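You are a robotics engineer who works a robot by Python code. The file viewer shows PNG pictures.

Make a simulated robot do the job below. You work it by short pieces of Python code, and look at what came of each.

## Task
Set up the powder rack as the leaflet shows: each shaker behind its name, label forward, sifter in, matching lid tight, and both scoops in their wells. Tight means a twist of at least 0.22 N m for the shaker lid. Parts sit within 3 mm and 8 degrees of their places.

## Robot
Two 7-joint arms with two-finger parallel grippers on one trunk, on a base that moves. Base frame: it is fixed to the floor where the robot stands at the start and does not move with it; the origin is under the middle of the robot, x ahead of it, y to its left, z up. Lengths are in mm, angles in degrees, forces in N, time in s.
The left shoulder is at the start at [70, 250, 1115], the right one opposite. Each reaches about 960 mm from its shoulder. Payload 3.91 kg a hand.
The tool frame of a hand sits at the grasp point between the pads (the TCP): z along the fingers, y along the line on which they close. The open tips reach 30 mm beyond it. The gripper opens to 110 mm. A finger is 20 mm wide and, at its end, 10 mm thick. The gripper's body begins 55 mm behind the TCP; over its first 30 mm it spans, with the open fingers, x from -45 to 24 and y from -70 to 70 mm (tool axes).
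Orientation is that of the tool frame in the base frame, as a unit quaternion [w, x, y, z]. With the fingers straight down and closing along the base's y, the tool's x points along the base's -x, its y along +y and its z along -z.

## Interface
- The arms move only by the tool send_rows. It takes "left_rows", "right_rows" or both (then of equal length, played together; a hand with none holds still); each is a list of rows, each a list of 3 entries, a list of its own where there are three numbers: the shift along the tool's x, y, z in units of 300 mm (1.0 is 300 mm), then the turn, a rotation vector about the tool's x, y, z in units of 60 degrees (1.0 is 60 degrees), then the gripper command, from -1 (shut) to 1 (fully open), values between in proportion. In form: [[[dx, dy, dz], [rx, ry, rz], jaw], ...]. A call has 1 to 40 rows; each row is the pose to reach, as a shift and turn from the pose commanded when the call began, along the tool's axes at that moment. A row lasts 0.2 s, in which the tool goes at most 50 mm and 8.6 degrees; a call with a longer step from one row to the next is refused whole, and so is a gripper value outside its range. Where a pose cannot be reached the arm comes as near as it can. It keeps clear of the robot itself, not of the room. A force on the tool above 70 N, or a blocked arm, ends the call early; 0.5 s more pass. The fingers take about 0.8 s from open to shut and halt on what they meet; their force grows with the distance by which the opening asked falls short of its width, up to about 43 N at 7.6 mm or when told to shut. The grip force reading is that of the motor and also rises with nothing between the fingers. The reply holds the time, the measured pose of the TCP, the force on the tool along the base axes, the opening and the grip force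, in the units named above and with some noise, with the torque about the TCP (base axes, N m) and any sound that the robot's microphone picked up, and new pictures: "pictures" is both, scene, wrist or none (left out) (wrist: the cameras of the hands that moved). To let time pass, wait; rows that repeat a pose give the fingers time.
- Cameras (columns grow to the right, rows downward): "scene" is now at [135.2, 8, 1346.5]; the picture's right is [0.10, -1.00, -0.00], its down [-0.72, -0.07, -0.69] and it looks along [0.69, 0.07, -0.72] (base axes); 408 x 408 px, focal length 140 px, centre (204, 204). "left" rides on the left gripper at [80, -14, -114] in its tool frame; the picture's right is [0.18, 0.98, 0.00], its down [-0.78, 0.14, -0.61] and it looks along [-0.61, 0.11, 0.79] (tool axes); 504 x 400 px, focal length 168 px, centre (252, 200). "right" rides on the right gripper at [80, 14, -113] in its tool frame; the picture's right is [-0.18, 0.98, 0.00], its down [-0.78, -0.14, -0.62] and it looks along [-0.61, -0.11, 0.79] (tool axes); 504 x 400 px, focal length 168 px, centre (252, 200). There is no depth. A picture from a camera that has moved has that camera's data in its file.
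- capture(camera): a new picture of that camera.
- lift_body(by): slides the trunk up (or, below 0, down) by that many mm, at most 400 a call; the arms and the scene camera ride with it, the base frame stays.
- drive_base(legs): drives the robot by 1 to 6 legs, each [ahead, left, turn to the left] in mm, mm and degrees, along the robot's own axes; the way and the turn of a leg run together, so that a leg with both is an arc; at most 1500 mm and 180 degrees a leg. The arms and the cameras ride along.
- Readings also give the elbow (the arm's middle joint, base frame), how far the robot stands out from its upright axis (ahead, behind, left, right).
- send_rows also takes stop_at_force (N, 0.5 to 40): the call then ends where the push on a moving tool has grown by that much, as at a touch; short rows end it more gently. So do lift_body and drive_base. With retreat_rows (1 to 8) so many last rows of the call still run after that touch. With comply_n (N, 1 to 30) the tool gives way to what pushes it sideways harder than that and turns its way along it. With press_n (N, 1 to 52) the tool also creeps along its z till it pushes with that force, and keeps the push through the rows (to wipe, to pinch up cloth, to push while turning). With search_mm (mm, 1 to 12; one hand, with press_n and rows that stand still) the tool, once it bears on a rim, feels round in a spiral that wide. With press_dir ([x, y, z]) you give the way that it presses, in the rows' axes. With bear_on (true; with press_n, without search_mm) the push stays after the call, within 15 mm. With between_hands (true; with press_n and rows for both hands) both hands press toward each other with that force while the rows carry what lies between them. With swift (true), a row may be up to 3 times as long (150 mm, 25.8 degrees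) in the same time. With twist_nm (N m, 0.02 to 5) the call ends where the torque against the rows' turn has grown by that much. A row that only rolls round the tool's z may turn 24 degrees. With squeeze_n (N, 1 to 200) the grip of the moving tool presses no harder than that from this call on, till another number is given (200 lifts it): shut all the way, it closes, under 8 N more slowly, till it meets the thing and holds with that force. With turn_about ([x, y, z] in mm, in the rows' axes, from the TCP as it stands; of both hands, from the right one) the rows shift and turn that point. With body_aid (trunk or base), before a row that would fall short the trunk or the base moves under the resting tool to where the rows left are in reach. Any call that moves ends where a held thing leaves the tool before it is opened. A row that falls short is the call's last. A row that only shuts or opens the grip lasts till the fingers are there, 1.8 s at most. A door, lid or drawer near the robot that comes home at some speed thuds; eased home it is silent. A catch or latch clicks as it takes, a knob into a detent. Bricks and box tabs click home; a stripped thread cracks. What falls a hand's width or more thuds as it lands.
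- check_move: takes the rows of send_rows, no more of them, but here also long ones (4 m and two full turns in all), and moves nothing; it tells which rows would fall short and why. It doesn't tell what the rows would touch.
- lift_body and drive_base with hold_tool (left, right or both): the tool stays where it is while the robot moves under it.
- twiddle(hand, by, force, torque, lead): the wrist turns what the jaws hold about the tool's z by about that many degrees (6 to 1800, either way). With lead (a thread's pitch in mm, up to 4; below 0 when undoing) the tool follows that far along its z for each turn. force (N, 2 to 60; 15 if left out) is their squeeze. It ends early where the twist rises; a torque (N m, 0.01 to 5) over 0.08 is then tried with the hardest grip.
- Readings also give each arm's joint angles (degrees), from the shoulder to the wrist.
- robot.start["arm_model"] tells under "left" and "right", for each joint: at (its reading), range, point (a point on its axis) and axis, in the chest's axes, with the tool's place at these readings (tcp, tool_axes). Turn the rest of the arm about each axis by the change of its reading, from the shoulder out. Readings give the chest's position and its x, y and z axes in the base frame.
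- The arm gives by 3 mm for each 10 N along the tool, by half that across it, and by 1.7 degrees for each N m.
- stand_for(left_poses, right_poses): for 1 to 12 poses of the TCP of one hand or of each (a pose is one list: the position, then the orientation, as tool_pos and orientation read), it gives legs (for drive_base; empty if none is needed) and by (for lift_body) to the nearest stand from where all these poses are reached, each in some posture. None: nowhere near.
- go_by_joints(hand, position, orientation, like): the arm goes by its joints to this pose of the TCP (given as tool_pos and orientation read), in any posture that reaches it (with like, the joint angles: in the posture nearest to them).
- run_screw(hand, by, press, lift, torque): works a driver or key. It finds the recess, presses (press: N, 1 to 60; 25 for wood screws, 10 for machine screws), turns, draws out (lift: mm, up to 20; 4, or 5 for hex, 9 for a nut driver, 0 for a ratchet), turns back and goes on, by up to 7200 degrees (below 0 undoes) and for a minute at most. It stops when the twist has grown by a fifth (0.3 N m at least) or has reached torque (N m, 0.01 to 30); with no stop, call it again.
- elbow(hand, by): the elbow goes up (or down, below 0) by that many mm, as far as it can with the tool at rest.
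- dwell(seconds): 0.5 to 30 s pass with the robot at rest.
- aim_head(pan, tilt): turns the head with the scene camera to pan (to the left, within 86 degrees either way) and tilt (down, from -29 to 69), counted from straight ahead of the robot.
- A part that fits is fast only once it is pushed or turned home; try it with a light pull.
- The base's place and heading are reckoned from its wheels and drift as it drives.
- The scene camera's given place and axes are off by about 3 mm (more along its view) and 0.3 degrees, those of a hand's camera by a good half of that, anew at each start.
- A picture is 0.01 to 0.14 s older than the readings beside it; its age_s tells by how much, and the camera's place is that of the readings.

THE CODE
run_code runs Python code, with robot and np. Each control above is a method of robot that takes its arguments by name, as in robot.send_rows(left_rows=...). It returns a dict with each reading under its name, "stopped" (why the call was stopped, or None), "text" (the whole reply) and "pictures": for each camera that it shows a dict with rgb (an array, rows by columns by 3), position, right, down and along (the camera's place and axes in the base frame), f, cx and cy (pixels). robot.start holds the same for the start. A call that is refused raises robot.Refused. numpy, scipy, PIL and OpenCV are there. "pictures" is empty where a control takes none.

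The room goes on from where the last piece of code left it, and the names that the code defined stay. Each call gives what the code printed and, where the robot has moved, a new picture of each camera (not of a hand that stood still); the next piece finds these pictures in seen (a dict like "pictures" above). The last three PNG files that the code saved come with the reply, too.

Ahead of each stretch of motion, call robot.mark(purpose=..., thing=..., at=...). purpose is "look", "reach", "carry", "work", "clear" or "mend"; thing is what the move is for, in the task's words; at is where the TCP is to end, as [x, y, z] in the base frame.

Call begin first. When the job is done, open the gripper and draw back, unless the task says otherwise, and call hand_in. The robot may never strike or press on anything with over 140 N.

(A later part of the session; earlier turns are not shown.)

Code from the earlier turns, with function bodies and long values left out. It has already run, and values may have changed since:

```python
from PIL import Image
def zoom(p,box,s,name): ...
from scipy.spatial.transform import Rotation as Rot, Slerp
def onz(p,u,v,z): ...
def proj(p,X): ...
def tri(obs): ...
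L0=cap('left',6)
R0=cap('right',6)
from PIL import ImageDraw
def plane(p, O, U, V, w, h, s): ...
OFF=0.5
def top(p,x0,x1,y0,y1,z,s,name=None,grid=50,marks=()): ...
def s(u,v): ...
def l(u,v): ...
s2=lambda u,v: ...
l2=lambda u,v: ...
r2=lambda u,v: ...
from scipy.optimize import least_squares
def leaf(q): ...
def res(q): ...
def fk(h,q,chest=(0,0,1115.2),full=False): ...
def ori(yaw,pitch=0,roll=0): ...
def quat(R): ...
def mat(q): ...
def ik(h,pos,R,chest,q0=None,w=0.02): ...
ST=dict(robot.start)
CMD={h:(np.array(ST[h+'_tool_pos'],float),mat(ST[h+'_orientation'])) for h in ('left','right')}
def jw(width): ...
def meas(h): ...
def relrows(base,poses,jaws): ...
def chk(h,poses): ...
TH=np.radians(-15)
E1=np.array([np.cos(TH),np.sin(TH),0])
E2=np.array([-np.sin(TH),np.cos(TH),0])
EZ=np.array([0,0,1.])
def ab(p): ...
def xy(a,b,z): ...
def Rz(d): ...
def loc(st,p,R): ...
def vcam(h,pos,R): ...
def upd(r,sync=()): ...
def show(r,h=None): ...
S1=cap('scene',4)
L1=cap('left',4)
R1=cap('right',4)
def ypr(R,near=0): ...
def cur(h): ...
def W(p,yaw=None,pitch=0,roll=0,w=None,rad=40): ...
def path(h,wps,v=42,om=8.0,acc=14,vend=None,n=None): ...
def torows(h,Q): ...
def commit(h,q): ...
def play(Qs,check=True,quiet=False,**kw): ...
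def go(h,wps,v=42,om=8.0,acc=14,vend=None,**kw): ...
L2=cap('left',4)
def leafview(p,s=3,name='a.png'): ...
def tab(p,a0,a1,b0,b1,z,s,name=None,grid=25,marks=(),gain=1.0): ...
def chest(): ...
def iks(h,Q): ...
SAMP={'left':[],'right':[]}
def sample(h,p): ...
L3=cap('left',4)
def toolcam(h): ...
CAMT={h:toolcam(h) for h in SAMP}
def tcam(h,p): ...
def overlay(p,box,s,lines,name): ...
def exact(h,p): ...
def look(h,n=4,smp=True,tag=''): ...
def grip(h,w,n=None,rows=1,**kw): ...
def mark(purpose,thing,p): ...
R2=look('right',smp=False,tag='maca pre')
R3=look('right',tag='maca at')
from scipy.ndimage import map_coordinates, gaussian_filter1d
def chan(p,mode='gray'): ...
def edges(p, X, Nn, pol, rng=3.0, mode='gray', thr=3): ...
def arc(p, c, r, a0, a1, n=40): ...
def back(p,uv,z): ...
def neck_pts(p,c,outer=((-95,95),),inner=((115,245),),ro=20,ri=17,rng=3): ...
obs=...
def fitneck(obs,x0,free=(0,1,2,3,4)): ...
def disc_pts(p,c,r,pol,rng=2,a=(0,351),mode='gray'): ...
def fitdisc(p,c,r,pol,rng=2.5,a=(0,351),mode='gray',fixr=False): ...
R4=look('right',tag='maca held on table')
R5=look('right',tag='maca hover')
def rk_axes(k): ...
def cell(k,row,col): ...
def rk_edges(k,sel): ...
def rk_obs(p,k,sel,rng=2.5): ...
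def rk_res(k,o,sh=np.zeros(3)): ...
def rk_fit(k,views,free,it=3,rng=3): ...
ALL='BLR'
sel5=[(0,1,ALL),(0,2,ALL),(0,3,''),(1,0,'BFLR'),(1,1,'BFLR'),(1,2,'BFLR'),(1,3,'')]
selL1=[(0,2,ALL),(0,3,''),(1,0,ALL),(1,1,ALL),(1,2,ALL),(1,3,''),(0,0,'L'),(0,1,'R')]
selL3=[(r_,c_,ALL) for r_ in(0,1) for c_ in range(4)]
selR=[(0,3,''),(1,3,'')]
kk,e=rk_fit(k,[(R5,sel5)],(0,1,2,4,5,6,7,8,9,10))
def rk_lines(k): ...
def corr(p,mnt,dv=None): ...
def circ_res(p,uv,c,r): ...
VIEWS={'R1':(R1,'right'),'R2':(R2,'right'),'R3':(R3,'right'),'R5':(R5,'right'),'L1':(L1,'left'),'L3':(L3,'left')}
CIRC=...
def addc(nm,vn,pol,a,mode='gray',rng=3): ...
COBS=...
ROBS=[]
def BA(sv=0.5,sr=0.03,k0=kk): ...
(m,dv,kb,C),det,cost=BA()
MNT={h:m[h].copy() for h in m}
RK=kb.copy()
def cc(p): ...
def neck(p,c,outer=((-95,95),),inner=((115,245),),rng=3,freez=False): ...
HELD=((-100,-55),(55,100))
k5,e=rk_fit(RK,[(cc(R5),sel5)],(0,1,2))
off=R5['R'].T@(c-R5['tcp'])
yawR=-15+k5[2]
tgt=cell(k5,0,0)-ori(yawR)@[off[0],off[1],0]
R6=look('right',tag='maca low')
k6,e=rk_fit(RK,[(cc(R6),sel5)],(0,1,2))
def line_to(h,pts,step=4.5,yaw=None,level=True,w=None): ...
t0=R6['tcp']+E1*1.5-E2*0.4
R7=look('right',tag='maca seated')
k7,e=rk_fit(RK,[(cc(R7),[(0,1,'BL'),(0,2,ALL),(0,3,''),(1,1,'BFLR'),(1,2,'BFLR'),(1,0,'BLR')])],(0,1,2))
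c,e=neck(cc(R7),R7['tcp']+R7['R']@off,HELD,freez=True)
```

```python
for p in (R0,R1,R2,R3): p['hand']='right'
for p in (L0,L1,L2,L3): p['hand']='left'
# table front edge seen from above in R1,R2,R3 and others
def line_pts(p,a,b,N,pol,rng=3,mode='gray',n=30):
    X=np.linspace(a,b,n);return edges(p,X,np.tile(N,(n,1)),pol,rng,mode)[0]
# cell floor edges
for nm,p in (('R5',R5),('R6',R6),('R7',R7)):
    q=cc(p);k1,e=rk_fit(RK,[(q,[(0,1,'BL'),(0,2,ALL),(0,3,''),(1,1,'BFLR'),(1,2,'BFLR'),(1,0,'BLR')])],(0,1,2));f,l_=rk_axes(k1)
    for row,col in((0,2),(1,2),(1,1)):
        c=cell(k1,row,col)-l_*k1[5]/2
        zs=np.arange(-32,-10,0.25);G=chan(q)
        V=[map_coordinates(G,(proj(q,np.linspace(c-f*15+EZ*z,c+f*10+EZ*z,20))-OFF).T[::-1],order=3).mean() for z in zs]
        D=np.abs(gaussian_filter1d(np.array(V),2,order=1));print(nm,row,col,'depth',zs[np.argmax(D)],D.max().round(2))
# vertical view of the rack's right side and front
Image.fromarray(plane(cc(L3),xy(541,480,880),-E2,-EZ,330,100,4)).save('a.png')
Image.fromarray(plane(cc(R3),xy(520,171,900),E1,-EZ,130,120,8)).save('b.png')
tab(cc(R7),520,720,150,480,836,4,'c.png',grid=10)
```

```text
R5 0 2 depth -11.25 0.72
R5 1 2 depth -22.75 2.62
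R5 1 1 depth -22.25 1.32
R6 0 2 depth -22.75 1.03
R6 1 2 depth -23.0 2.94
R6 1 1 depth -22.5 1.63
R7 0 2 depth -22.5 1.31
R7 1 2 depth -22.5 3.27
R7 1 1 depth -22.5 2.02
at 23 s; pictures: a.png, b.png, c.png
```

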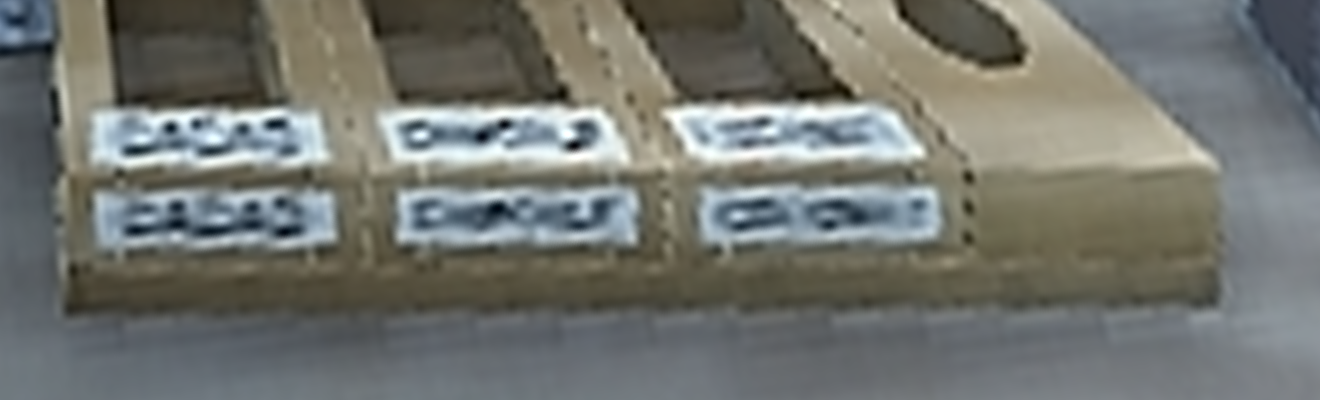

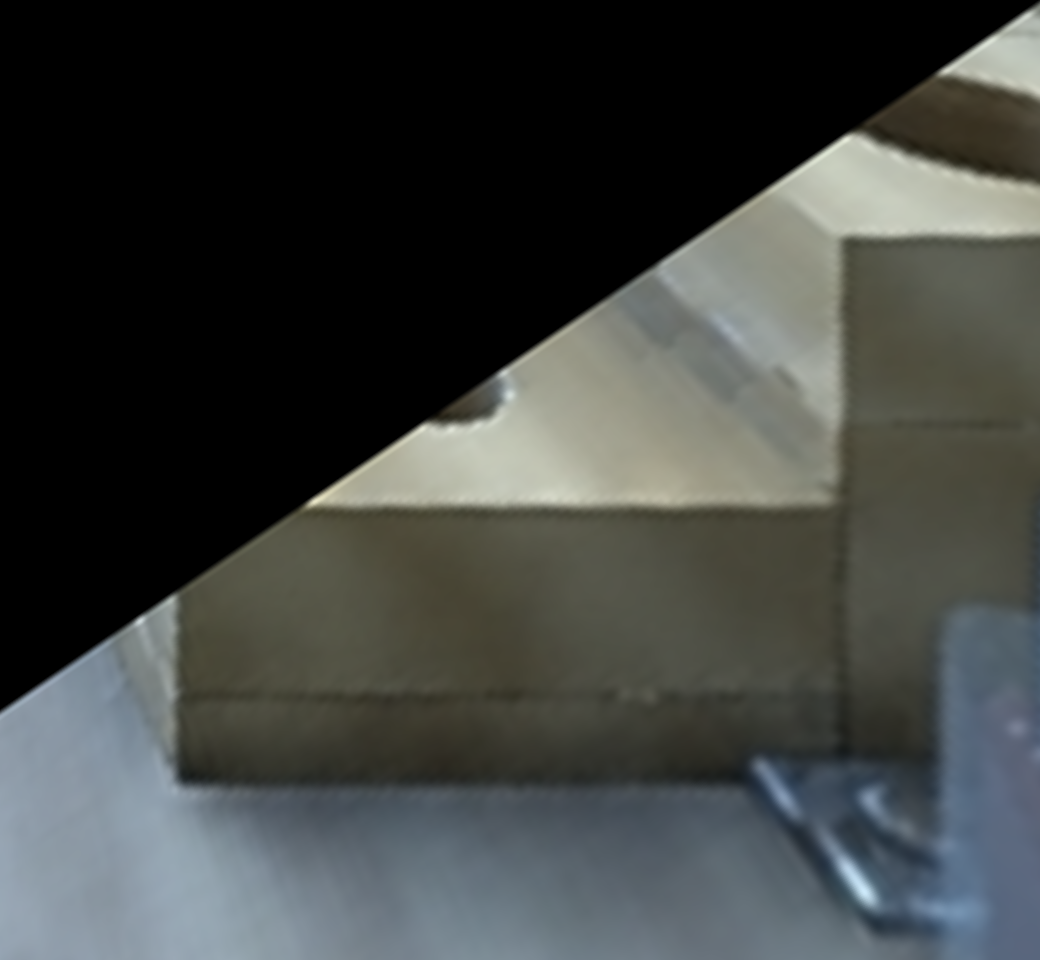

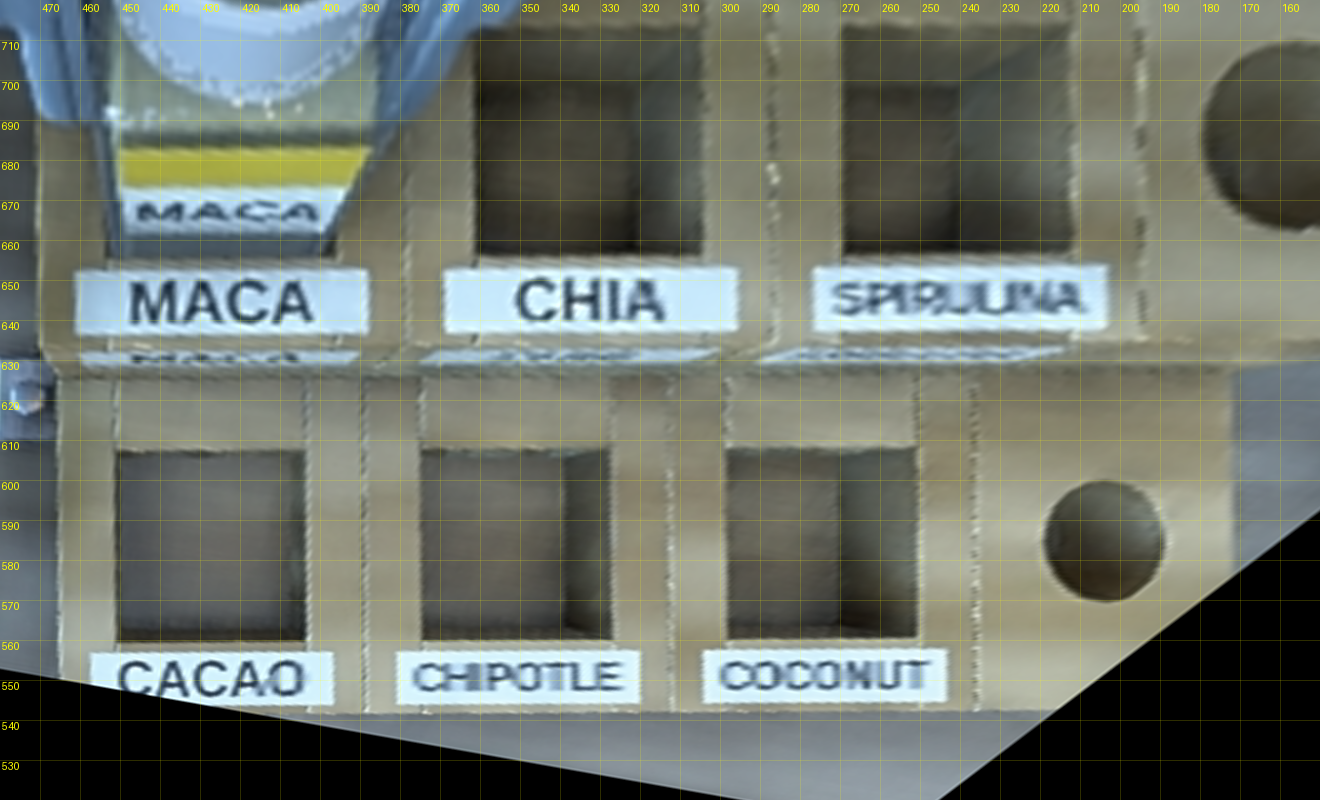

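```python
ZT=801.8;ZN=892.8
for nm,c0,ps in (('chia',xy(681,-67,ZN),(R1,R0,L0)),('spir',xy(696,86,ZN),(R1,L1,L0,R5,R6)),('cacao',xy(594,69,ZN),(R1,R2,R3)),('chip',xy(822,-22,ZN),(L0,R5,R6))):
    for p in ps:
        c,e=neck(cc(p),c0,rng=3);print(nm,ab(c),round(e,2))
tab(cc(R1),540,860,-130,140,ZT,3.5,'a.png',grid=20)
tab(cc(R7),540,960,-130,240,ZT,2.5,'b.png',grid=20)
zoom(R7,(0,130,150,310),6,'c.png')
```

```text
chia [686.29 -65.49] 0.2
chia [684.85 -68.05] 0.57
chia [685.98 -67.38] 0.1
spir [703.97  88.24] 0.26
spir [702.1   87.72] 0.26
spir [704.15  85.51] 0.11
spir [700.5   88.29] 0.47
spir [697.24  85.64] 0.62
cacao [596.03  70.73] 0.09
cacao [596.56  71.92] 0.11
cacao [593.77  69.69] 0.16
chip [826.93 -21.84] 0.15
chip [824.98 -15.98] 0.21
chip [824.01 -13.71] 0.32
at 23 s; pictures: a.png, b.png, c.png
```

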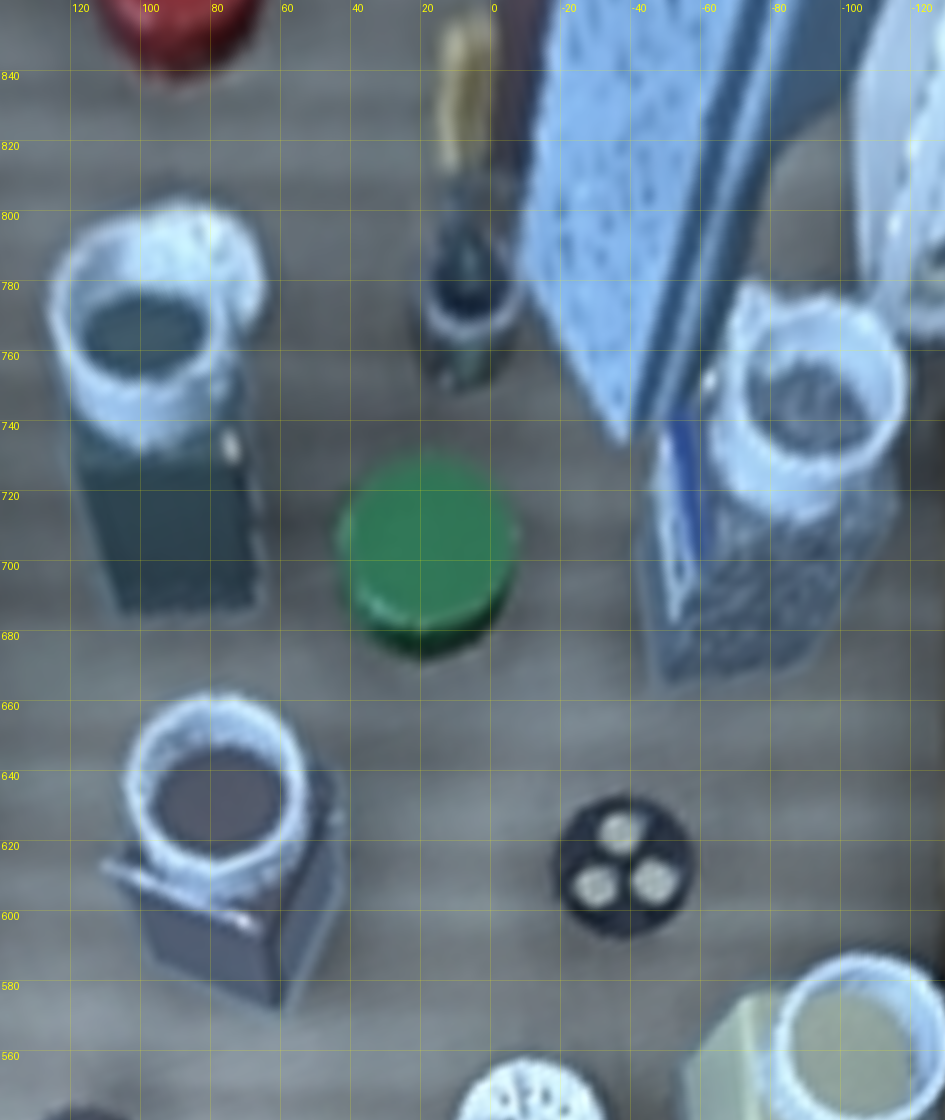

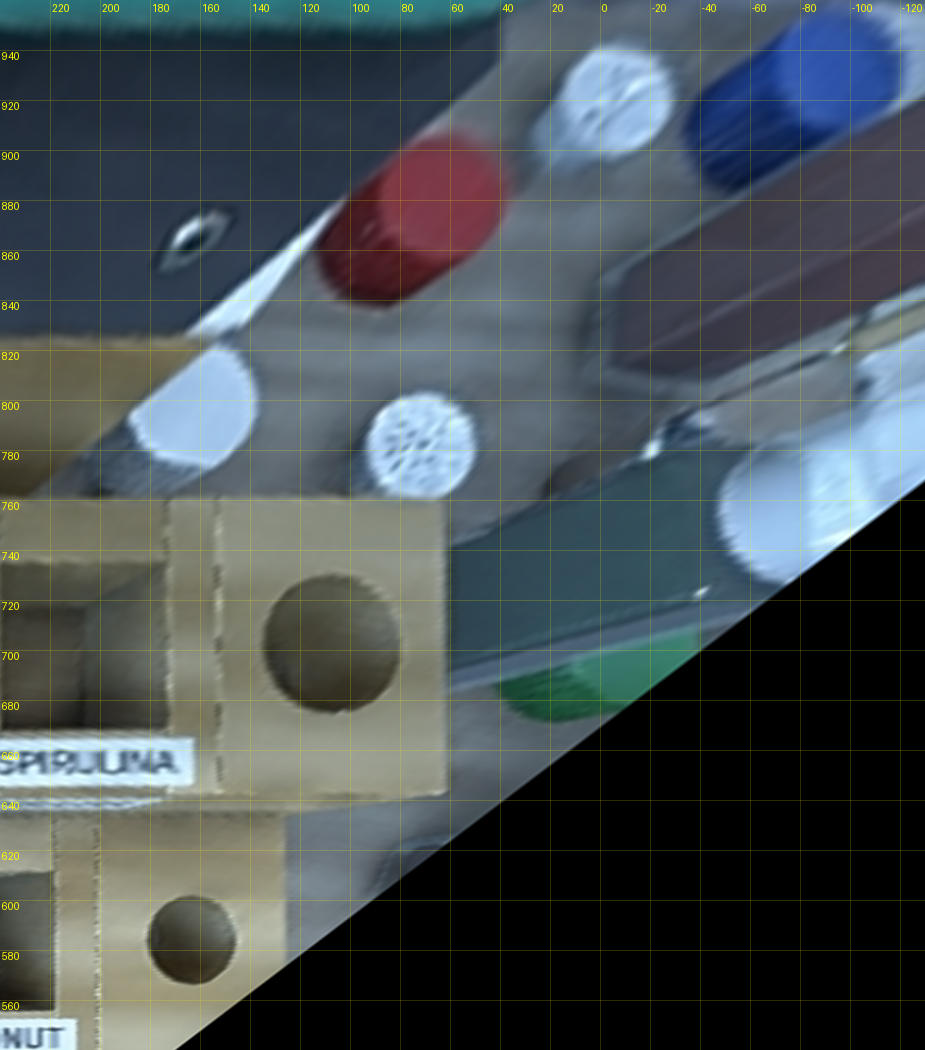

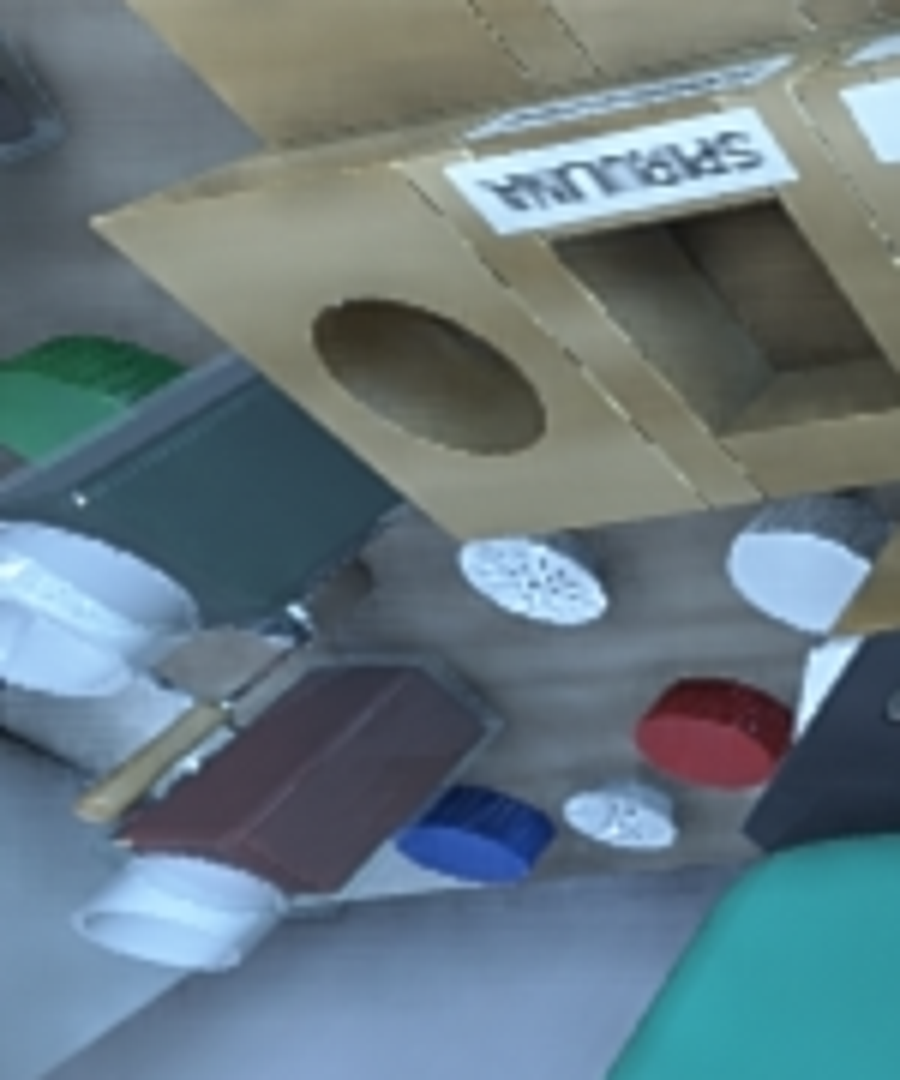

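```python
mark('clear','maca shaker',R7['tcp']+EZ*70)
grip('right',62,quiet=True)
pre=xy(686,-66,945)
mark('reach','chia shaker',pre)
t=CMD['right'][0]
go('right',[W(t+EZ*85,-14.7,rad=35),W(xy(680,20,1000),-85,rad=70),W(pre,-98)])
R8=look('right',tag='chia pre')
c,e=neck(cc(R8),xy(686,-66,ZN));print(ab(c),e)
tab(cc(R8),640,730,-110,-10,ZN,9,'a.png',grid=10,marks=[(*ab(c),20.1)])
```

```text
t 27.7 stopped: None
  right [ 647.2 -241.9  945.3] err [ 1.66 -0.6   0.3 ] [0.17 0.15 0.13] w 61.7 g 0.1 F [-0.5, 0.3, 0.4] T [0.0, 0.0, -0.01] 
    q [79.6, 70.3, -83.3, 120.8, -94.4, 88.9, -17.4] elbow ab [ 599.89 -427.5 ] 1143.2
  >> right joints allow a turn about the tool's z of: [190.0, -150.0]
  exact right ab [688.39 -66.44] 945.8 ypr [-97.83  -0.16  -0.22] vs cmd [ 2.19 -1.04  0.79]
[687.71 -64.3 ] 0.17420442890279986
at 28 s; pictures: scene, right, a.png
```

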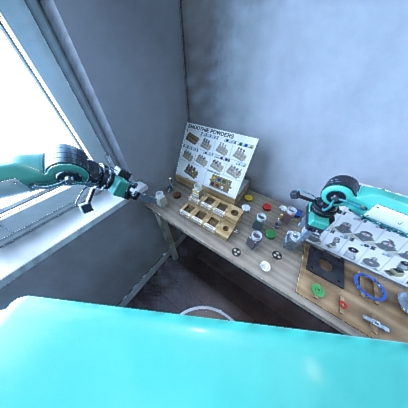

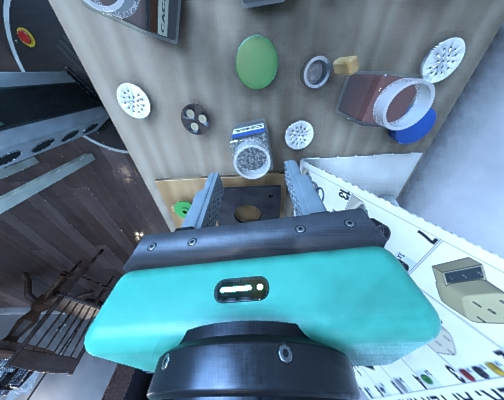

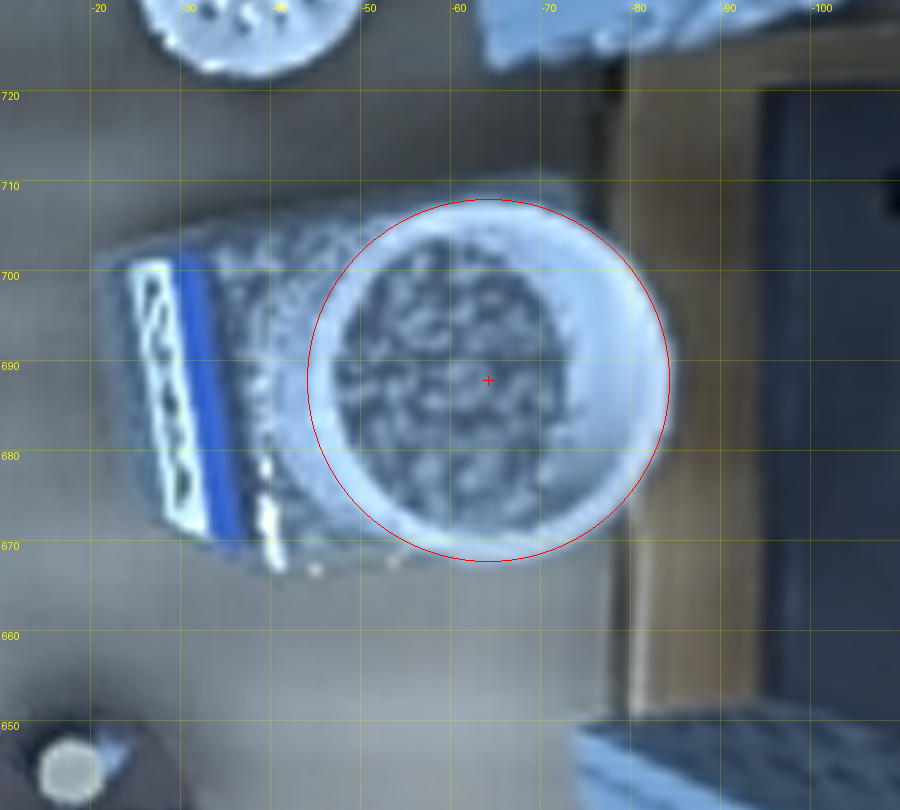

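```python
def pick_jar(h,c,yaw,name):
    g=np.array([c[0],c[1],875.]);mark('reach',name,g)
    go(h,[W(g+EZ*40,yaw,w=60,rad=20),W(g,yaw,w=60)],v=30,quiet=True)
    r=grip(h,0,30)
    assert 43<ST[h+'_width']<48,ST[h+'_width']
    p=look(h,tag=name+' held')
    c,e=neck(cc(p),p['tcp']+p['R']@[0,0,-(ZN-p['tcp'][2])],HELD);off=p['R'].T@(c-p['tcp']);print('in hand',off,round(e,2))
    c2,e=neck(cc(p),c,HELD,freez=True);print('free z',p['R'].T@(c2-p['tcp']),round(e,2))
    return p,off
R9,off=pick_jar('right',c,-97.4,'chia shaker')
YR=-15+RK[2]
tgt=cell(RK,0,1)-ori(YR)@[off[0],off[1],0];tgt[2]=870+(R9['tcp'][2]-ZT)+6
mark('carry','chia shaker',tgt-EZ*29)
t=CMD['right'][0]
go('right',[W(t+EZ*135,-97.4,rad=45),W([*tgt[:2],1010],YR,rad=45),W(tgt,YR)])
R10=look('right',tag='chia low')
selC=[(0,2,ALL),(0,3,''),(1,0,'BLR'),(1,1,'BFLR'),(1,2,'BFLR'),(1,3,'')]
k1,e=rk_fit(RK,[(cc(R10),selC)],(0,1,2));print(k1[:3],e,'cell',ab(cell(k1,0,1)))
c,e=neck(cc(R10),R10['tcp']+R10['R']@off,HELD,freez=True);print(ab(c),R10['R'].T@(c-R10['tcp']),e)
tab(cc(R10),620,700,305,400,870,10,'a.png',grid=5)
```

```text
t 30.3 stopped: None
  right [ 646.8 -239.2  874.3] err [-0.83  0.9  -0.7 ] [0.   0.   0.02] w 45.6 g 25.8 F [-0.5, 0.7, -0.2] T [-0.01, -0.02, 0.04] 
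    q [75.6, 68.7, -89.4, 118.9, -101.0, 81.3, -17.3] elbow ab [ 602.51 -421.83] 1122.4
  >> right joints allow a turn about the tool's z of: [190.0, -150.0]
  exact right ab [688.11 -63.03] 872.6 ypr [-97.26   0.1   -0.08] vs cmd [ 0.72  1.12 -2.4 ]
in hand [  0.29   0.42 -20.2 ] 0.35
free z [ -0.63   0.24 -19.  ] 0.13
t 35.0 stopped: None
  right [736.1 166.1 948.2] err [-0.51 -0.08  1.4 ] [-0.01 -0.11 -0.16] w 45.6 g 26.1 F [0.7, -0.9, -1.5] T [0.03, 0.02, -0.02] 
    q [85.8, 9.0, -87.4, 71.0, -94.8, 90.3, -88.9] elbow ab [650.51 -23.74] 1135.4
  >> right joints allow a turn about the tool's z of: [260.0, -80.0]
  exact right ab [668.94 350.46] 947.9 ypr [-14.87   0.03   0.02] vs cmd [ 0.24 -0.8   1.1 ]
[668.58 428.01   0.21] [(152, 0.19)] cell [668.86 351.97]
[670.07 350.54] [ -1.14   0.09 -18.29] 0.16394924737005492
at 35 s; pictures: scene, right, a.png
```

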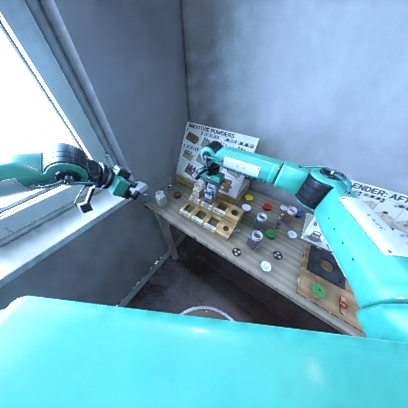

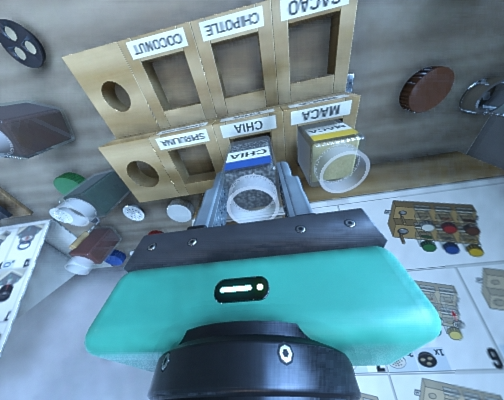

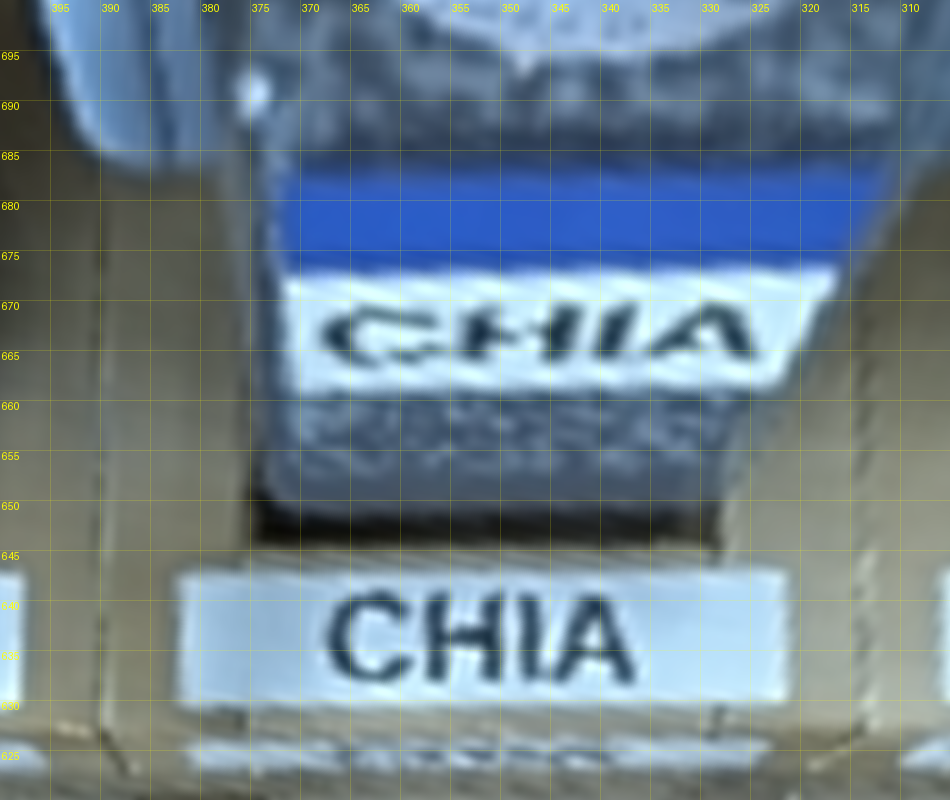

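```python
t0=R10['tcp']-E1*0.7+E2*1.3
r=play({'right':line_to('right',[t0-EZ*2,t0-EZ*36],yaw=-15.3,level=False)},stop_at_force=6)
R11=look('right',tag='chia seated')
print('rise',R11['tcp'][2]-R9['tcp'][2])
c,e=neck(cc(R11),R11['tcp']+R11['R']@off,HELD,freez=True);print(ab(c),c[2],e)
zoom(R8,(60,0,460,170),3.4,'a.png')
```

```text
t 37.5 stopped: stopped in row 9 (right hand): the force on the tool changed by as much as was asked; the commanded pose now lies on the row's line, as far along as the tool got
  right [735.7 168.  919.5] err [0. 0. 0.] [0. 0. 0.] w 45.6 g 25.4 F [0.3, -0.3, -0.4] T [0.06, 0.0, 0.02] 
    q [83.8, 8.7, -88.6, 70.3, -96.2, 88.2, -88.7] elbow ab [651.42 -22.88] 1125.7
  >> right joints allow a turn about the tool's z of: [260.0, -80.0]
  >> stopped in row 9 (right hand): the force on the tool changed by as much as was asked; the commanded pose now lies on the row's line, as far along as the tool got
  exact right ab [667.04 350.51] 920.5 ypr [-15.26   0.06   0.01] vs cmd [-0.67 -2.08  0.96]
rise 47.862631893633306
[667.93 350.43] 939.1279409589486 0.1310374031374048
at 37 s; pictures: scene, right, a.png
```

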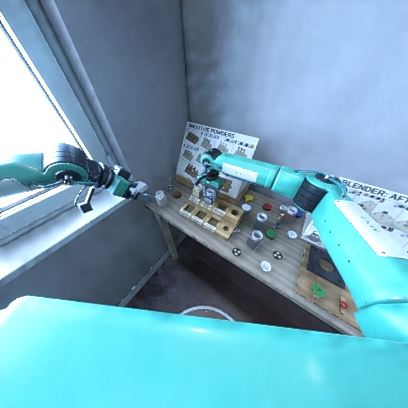

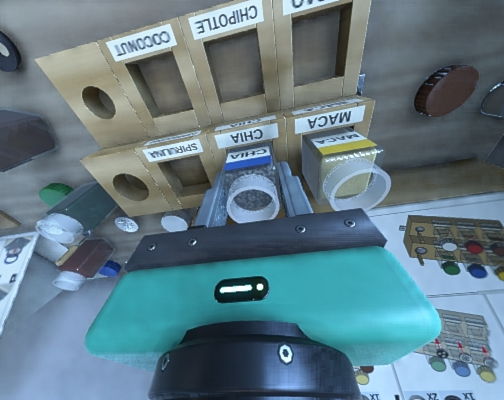

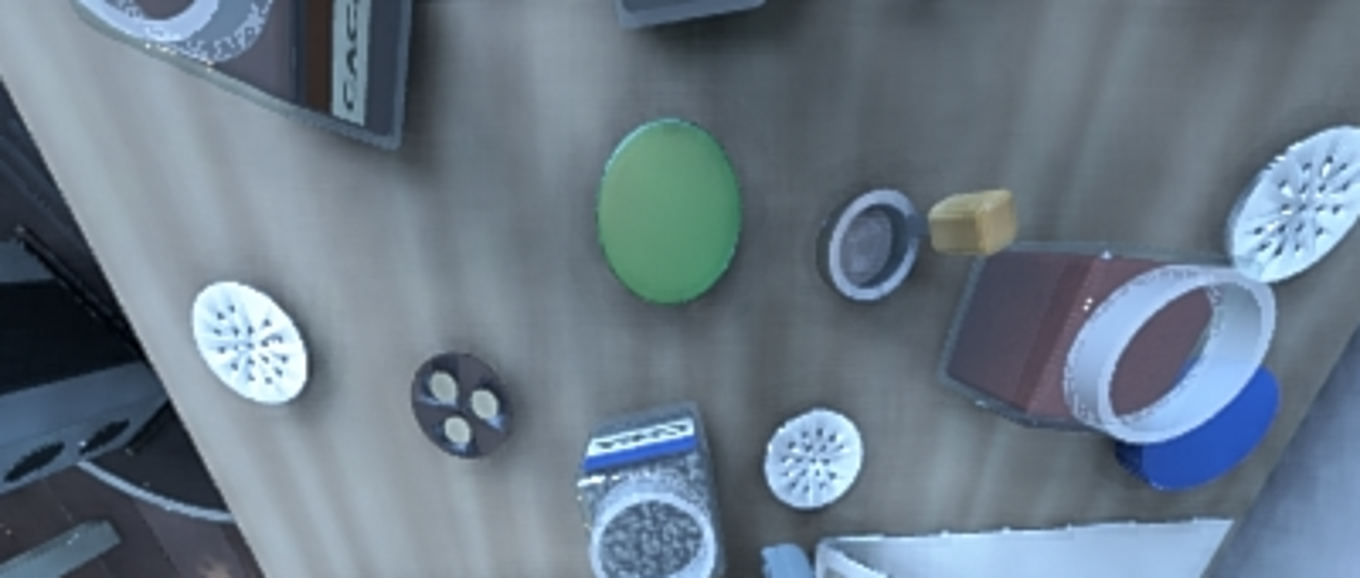

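```python
k1,e=rk_fit(RK,[(cc(R11),selC)],(0,1,2));print(k1[:3],e)
print(np.array([s_[0] for s_ in SAMP['right']]).T,CAMT['right'][0])
def crop(p,X,hw,s):
    u,v=proj(cc(p) if 'hand' in p else p,X);u,v=int(u),int(v)
    a=np.pad(p['rgb'],((hw,hw),(hw,hw),(0,0)))[max(v,0):max(v,0)+2*hw,max(u,0):max(u,0)+2*hw]
    a=np.clip(a.astype(float)*1.3,0,255).astype(np.uint8)
    return Image.fromarray(a).resize((2*hw*s,2*hw*s),Image.BICUBIC)
def sheet(ims,name,n=3):
    w,h=ims[0].size;S=Image.new('RGB',(w*n,h*((len(ims)+n-1)//n)))
    for i,im in enumerate(ims): S.paste(im.resize((w,h)),((i%n)*w,(i//n)*h))
    S.save(name)
X=xy(703,87,845)
sheet([crop(p,X,25,9) for p in (R0,R1,L0,L1,S1,R10)],'a.png')
tab(cc(R8),600,880,-110,110,ZT,4,'b.png',grid=20)
```

```text
[667.64 426.49   0.28] [(150, 0.35)]
[[  79.23   79.71   80.05   77.85   79.83   79.99   77.97   78.35   78.82
    78.67   79.75   77.92   79.01]
 [  14.6    12.12   13.24   13.8    14.31   14.19   13.61   14.61   13.37
    14.47   15.48   13.49   11.55]
 [-113.34 -113.64 -115.34 -113.39 -114.83 -114.66 -112.7  -113.45 -114.51
  -114.54 -112.   -113.65 -114.95]] [  79.01   13.76 -113.92]
at 37 s; pictures: a.png, b.png
```

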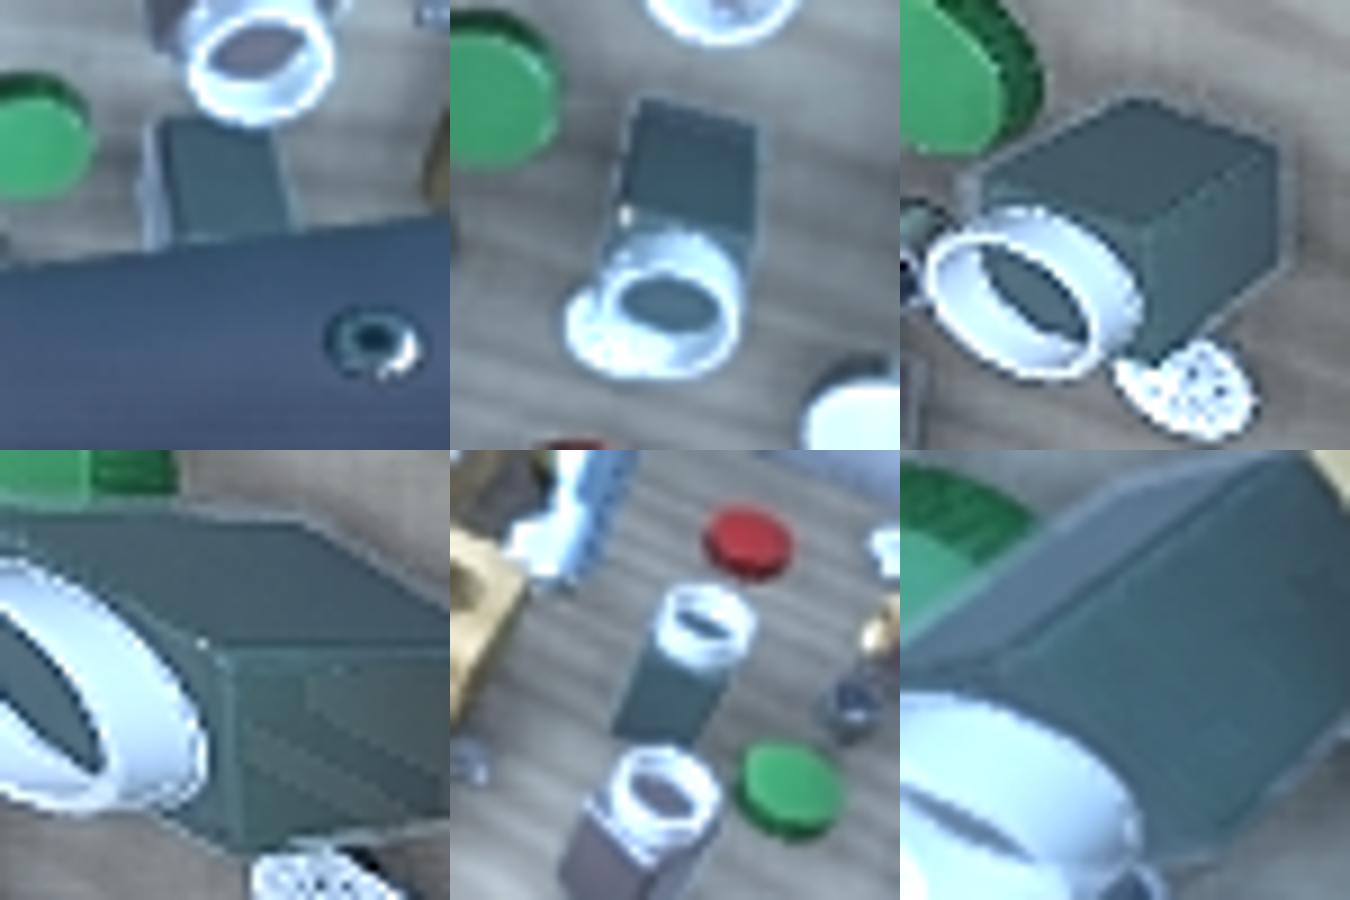

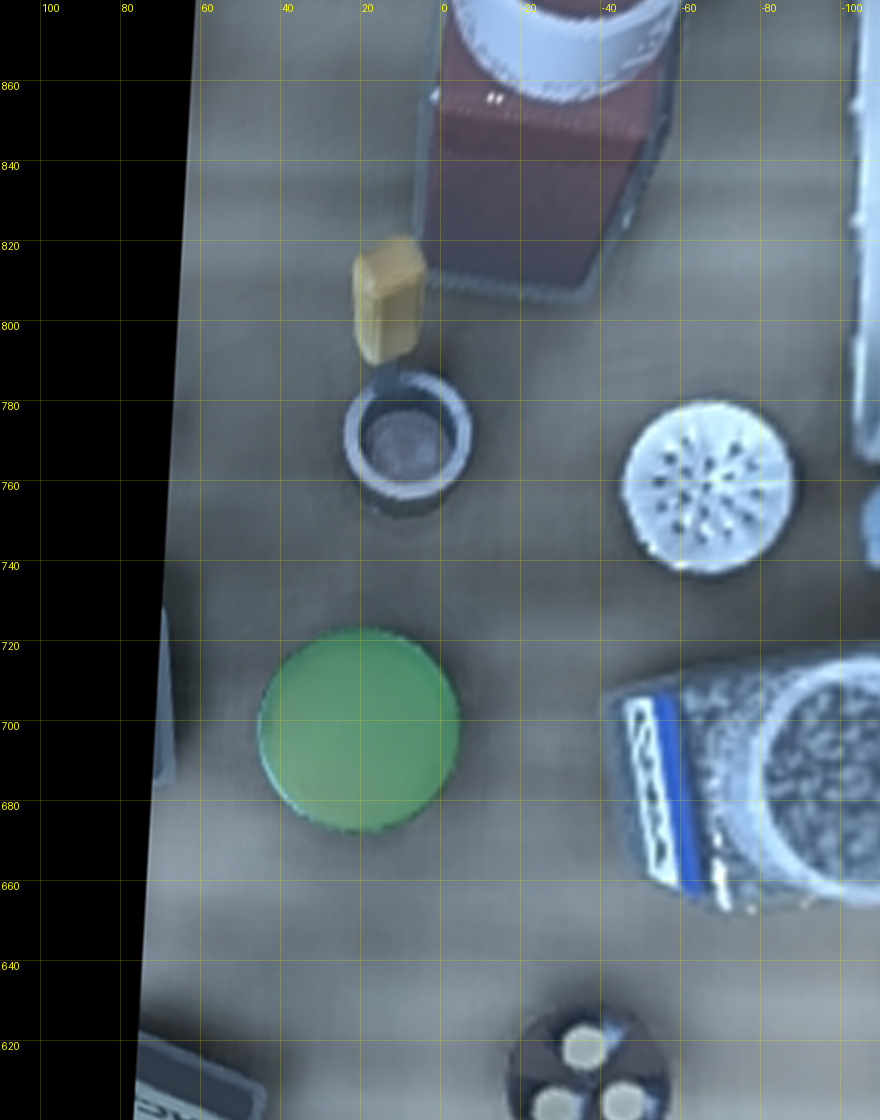

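```python
def face(p,c,yawt,side,s=5):
    # side: direction (table deg) of the face normal
    t=TH+np.radians(yawt+side);n=np.array([np.cos(t),np.sin(t),0]);u=np.cross(EZ,n)
    O=np.array([c[0],c[1],ZT+95])+n*23-u*35
    q=cc(p) if 'hand' in p else p
    a=plane(q,O,u,-EZ,70,105,s);im=Image.fromarray(np.clip(a*1.25,0,255).astype(np.uint8));d=ImageDraw.Draw(im)
    d.rectangle([12*s,(95-73)*s,58*s,95*s],outline=(255,0,0));v=q['position']-O;d.text((2,2),'%.0f'%np.degrees(np.arcsin(v@n/np.linalg.norm(v))),fill=(255,255,0))
    return im
cs=xy(703.5,88,0)
sheet([face(R0,xy(703,85,0),3,-90),face(R2,cs,3,-90),face(R8,xy(705,90,0),3,-90),face(R1,xy(686,-66,0),7.5,90),face(R1,xy(596,71,0),-22,-90),face(R0,xy(595,68,0),-22,-90),face(R8,xy(598,73,0),-22,0),face(R1,xy(538,-75,0),3.7,180)],'a.png',4)
```

```text
at 37 s; pictures: a.png
```

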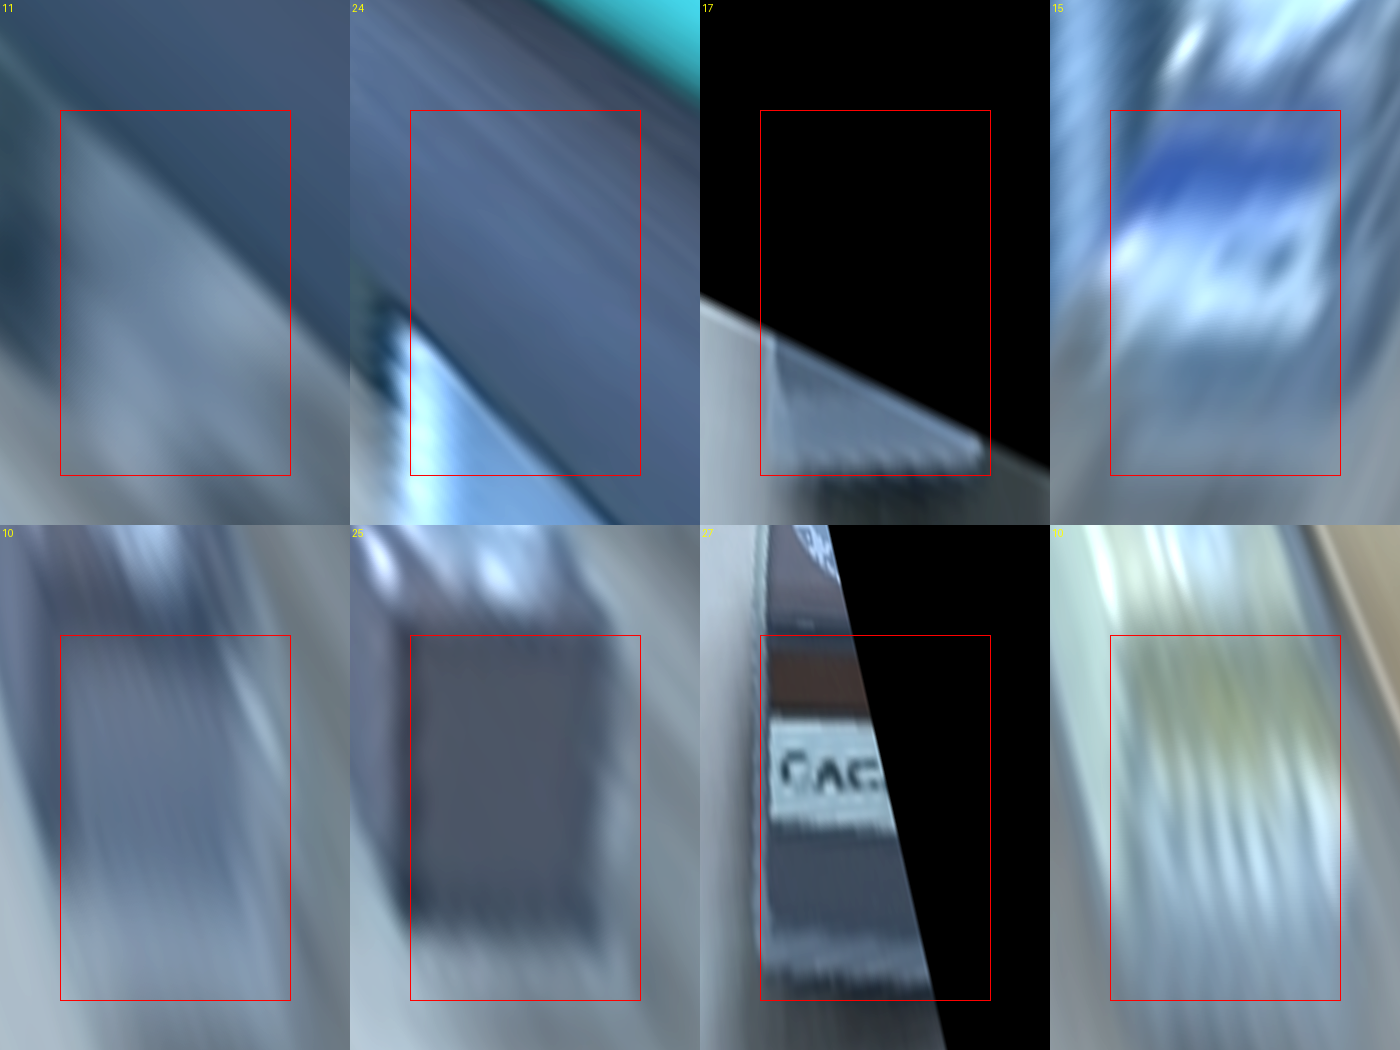

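```python
mark('clear','chia shaker',R11['tcp']+EZ*70)
grip('right',59,quiet=True)
pre=xy(704,88,945)
mark('reach','spirulina shaker',pre)
t=CMD['right'][0]
go('right',[W(t+EZ*75,-15.3,rad=35),W(xy(700,110,985),-160,rad=90),W(pre,-192)],om=8.3)
R12=look('right',tag='spir pre')
c,e=neck(cc(R12),xy(704,88,ZN));print(ab(c),e)
tab(cc(R12),660,760,40,135,ZN,9,'a.png',grid=10,marks=[(*ab(c),20.1)])
```

```text
t 43.9 stopped: None
  right [702.6 -96.7 945.5] err [-0.19  0.51  0.5 ] [-0.13 -0.1  -0.17] w 58.7 g 0.1 F [-0.2, 0.7, -0.3] T [0.02, 0.0, 0.0] 
    q [82.3, 46.7, -83.8, 106.2, -95.2, 92.0, 85.6] elbow ab [ 671.38 -284.01] 1127.9
  >> right joints allow a turn about the tool's z of: [90.0, -250.0]
  exact right ab [705.39  87.43] 945.3 ypr [-192.06   -0.06    0.03] vs cmd [ 1.2  -0.91  0.31]
[703.69  87.88] 0.19759144363559483
at 44 s; pictures: scene, right, a.png
```

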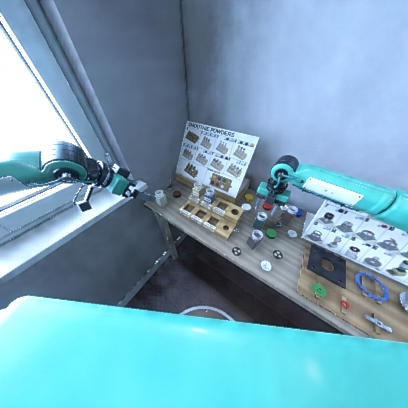

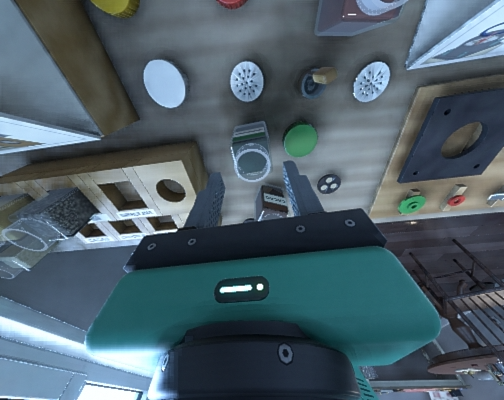

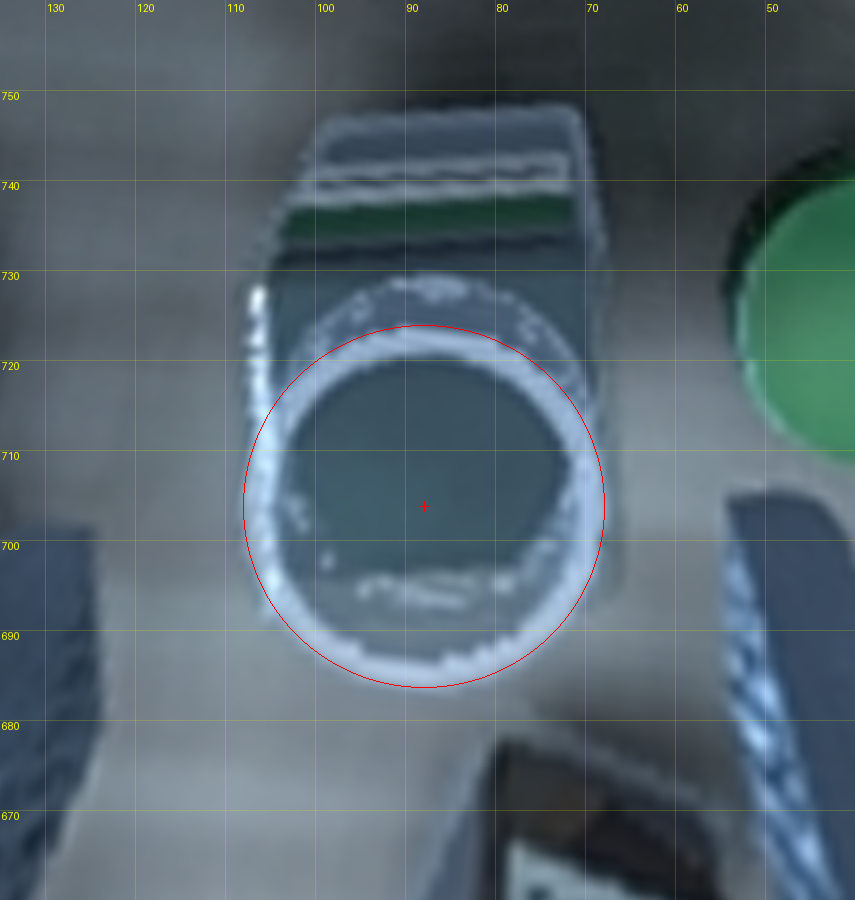

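```python
R13,off=pick_jar('right',c,-192,'spirulina shaker')
tgt=cell(RK,0,2)-ori(YR)@[off[0]-0.9,off[1],0];tgt[2]=870+(R13['tcp'][2]-ZT)+7
mark('carry','spirulina shaker',tgt-EZ*29)
t=CMD['right'][0]
go('right',[W(t+EZ*70,-190,rad=35),W(xy(690,170,990),-110,rad=90),W([*tgt[:2],985],YR,rad=35),W(tgt,YR)],om=8.3)
R14=look('right',tag='spir low')
selS=[(0,3,''),(1,0,'BL'),(1,1,'BFLR'),(1,2,'BFLR'),(1,3,'')]
k1,e=rk_fit(RK,[(cc(R14),selS)],(0,1,2));print(k1[:3],e,'cell',ab(cell(k1,0,2)))
c,e=neck(cc(R14),R14['tcp']+R14['R']@off,HELD,freez=True);print(ab(c),R14['R'].T@(c-R14['tcp']),e)
tab(cc(R14),620,700,230,325,870,10,'a.png',grid=5)
```

```text
t 46.4 stopped: None
  right [701.7 -96.2 875.3] err [-0.75  1.04  0.3 ] [-0.25 -0.2  -0.06] w 45.7 g 26.0 F [0.2, -1.2, 2.4] T [-0.01, 0.01, 0.02] 
    q [76.3, 46.0, -86.4, 104.7, -101.1, 86.4, 85.2] elbow ab [ 669.04 -281.43] 1097.2
  >> right joints allow a turn about the tool's z of: [90.0, -250.0]
  exact right ab [704.8   87.54] 875.9 ypr [-192.07   -0.12    0.12] vs cmd [ 0.99 -0.62  0.87]
in hand [ -0.96   0.13 -16.93] 0.22
free z [ -0.56   0.19 -17.46] 0.22
t 52.2 stopped: None
  right [712.   96.4 949.6] err [-3.35  2.97 -1.47] [ 0.11 -0.01  0.07] w 45.7 g 25.4 F [-0.5, -0.1, -1.4] T [-0.01, 0.02, 0.03] 
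    q [84.6, 19.9, -86.0, 86.1, -95.4, 91.5, -85.2] elbow ab [677.01 -99.05] 1132.4
  >> right joints allow a turn about the tool's z of: [260.0, -80.0]
  exact right ab [664.7  277.43] 949.7 ypr [-14.49   0.     0.13] vs cmd [-1.49  2.5  -1.33]
[668.02 428.04   0.3 ] [(120, 0.29)] cell [668.8  275.97]
[665.57 277.53] [ -0.87   0.13 -17.19] 0.1963672651850938
at 52 s; pictures: scene, right, a.png
```

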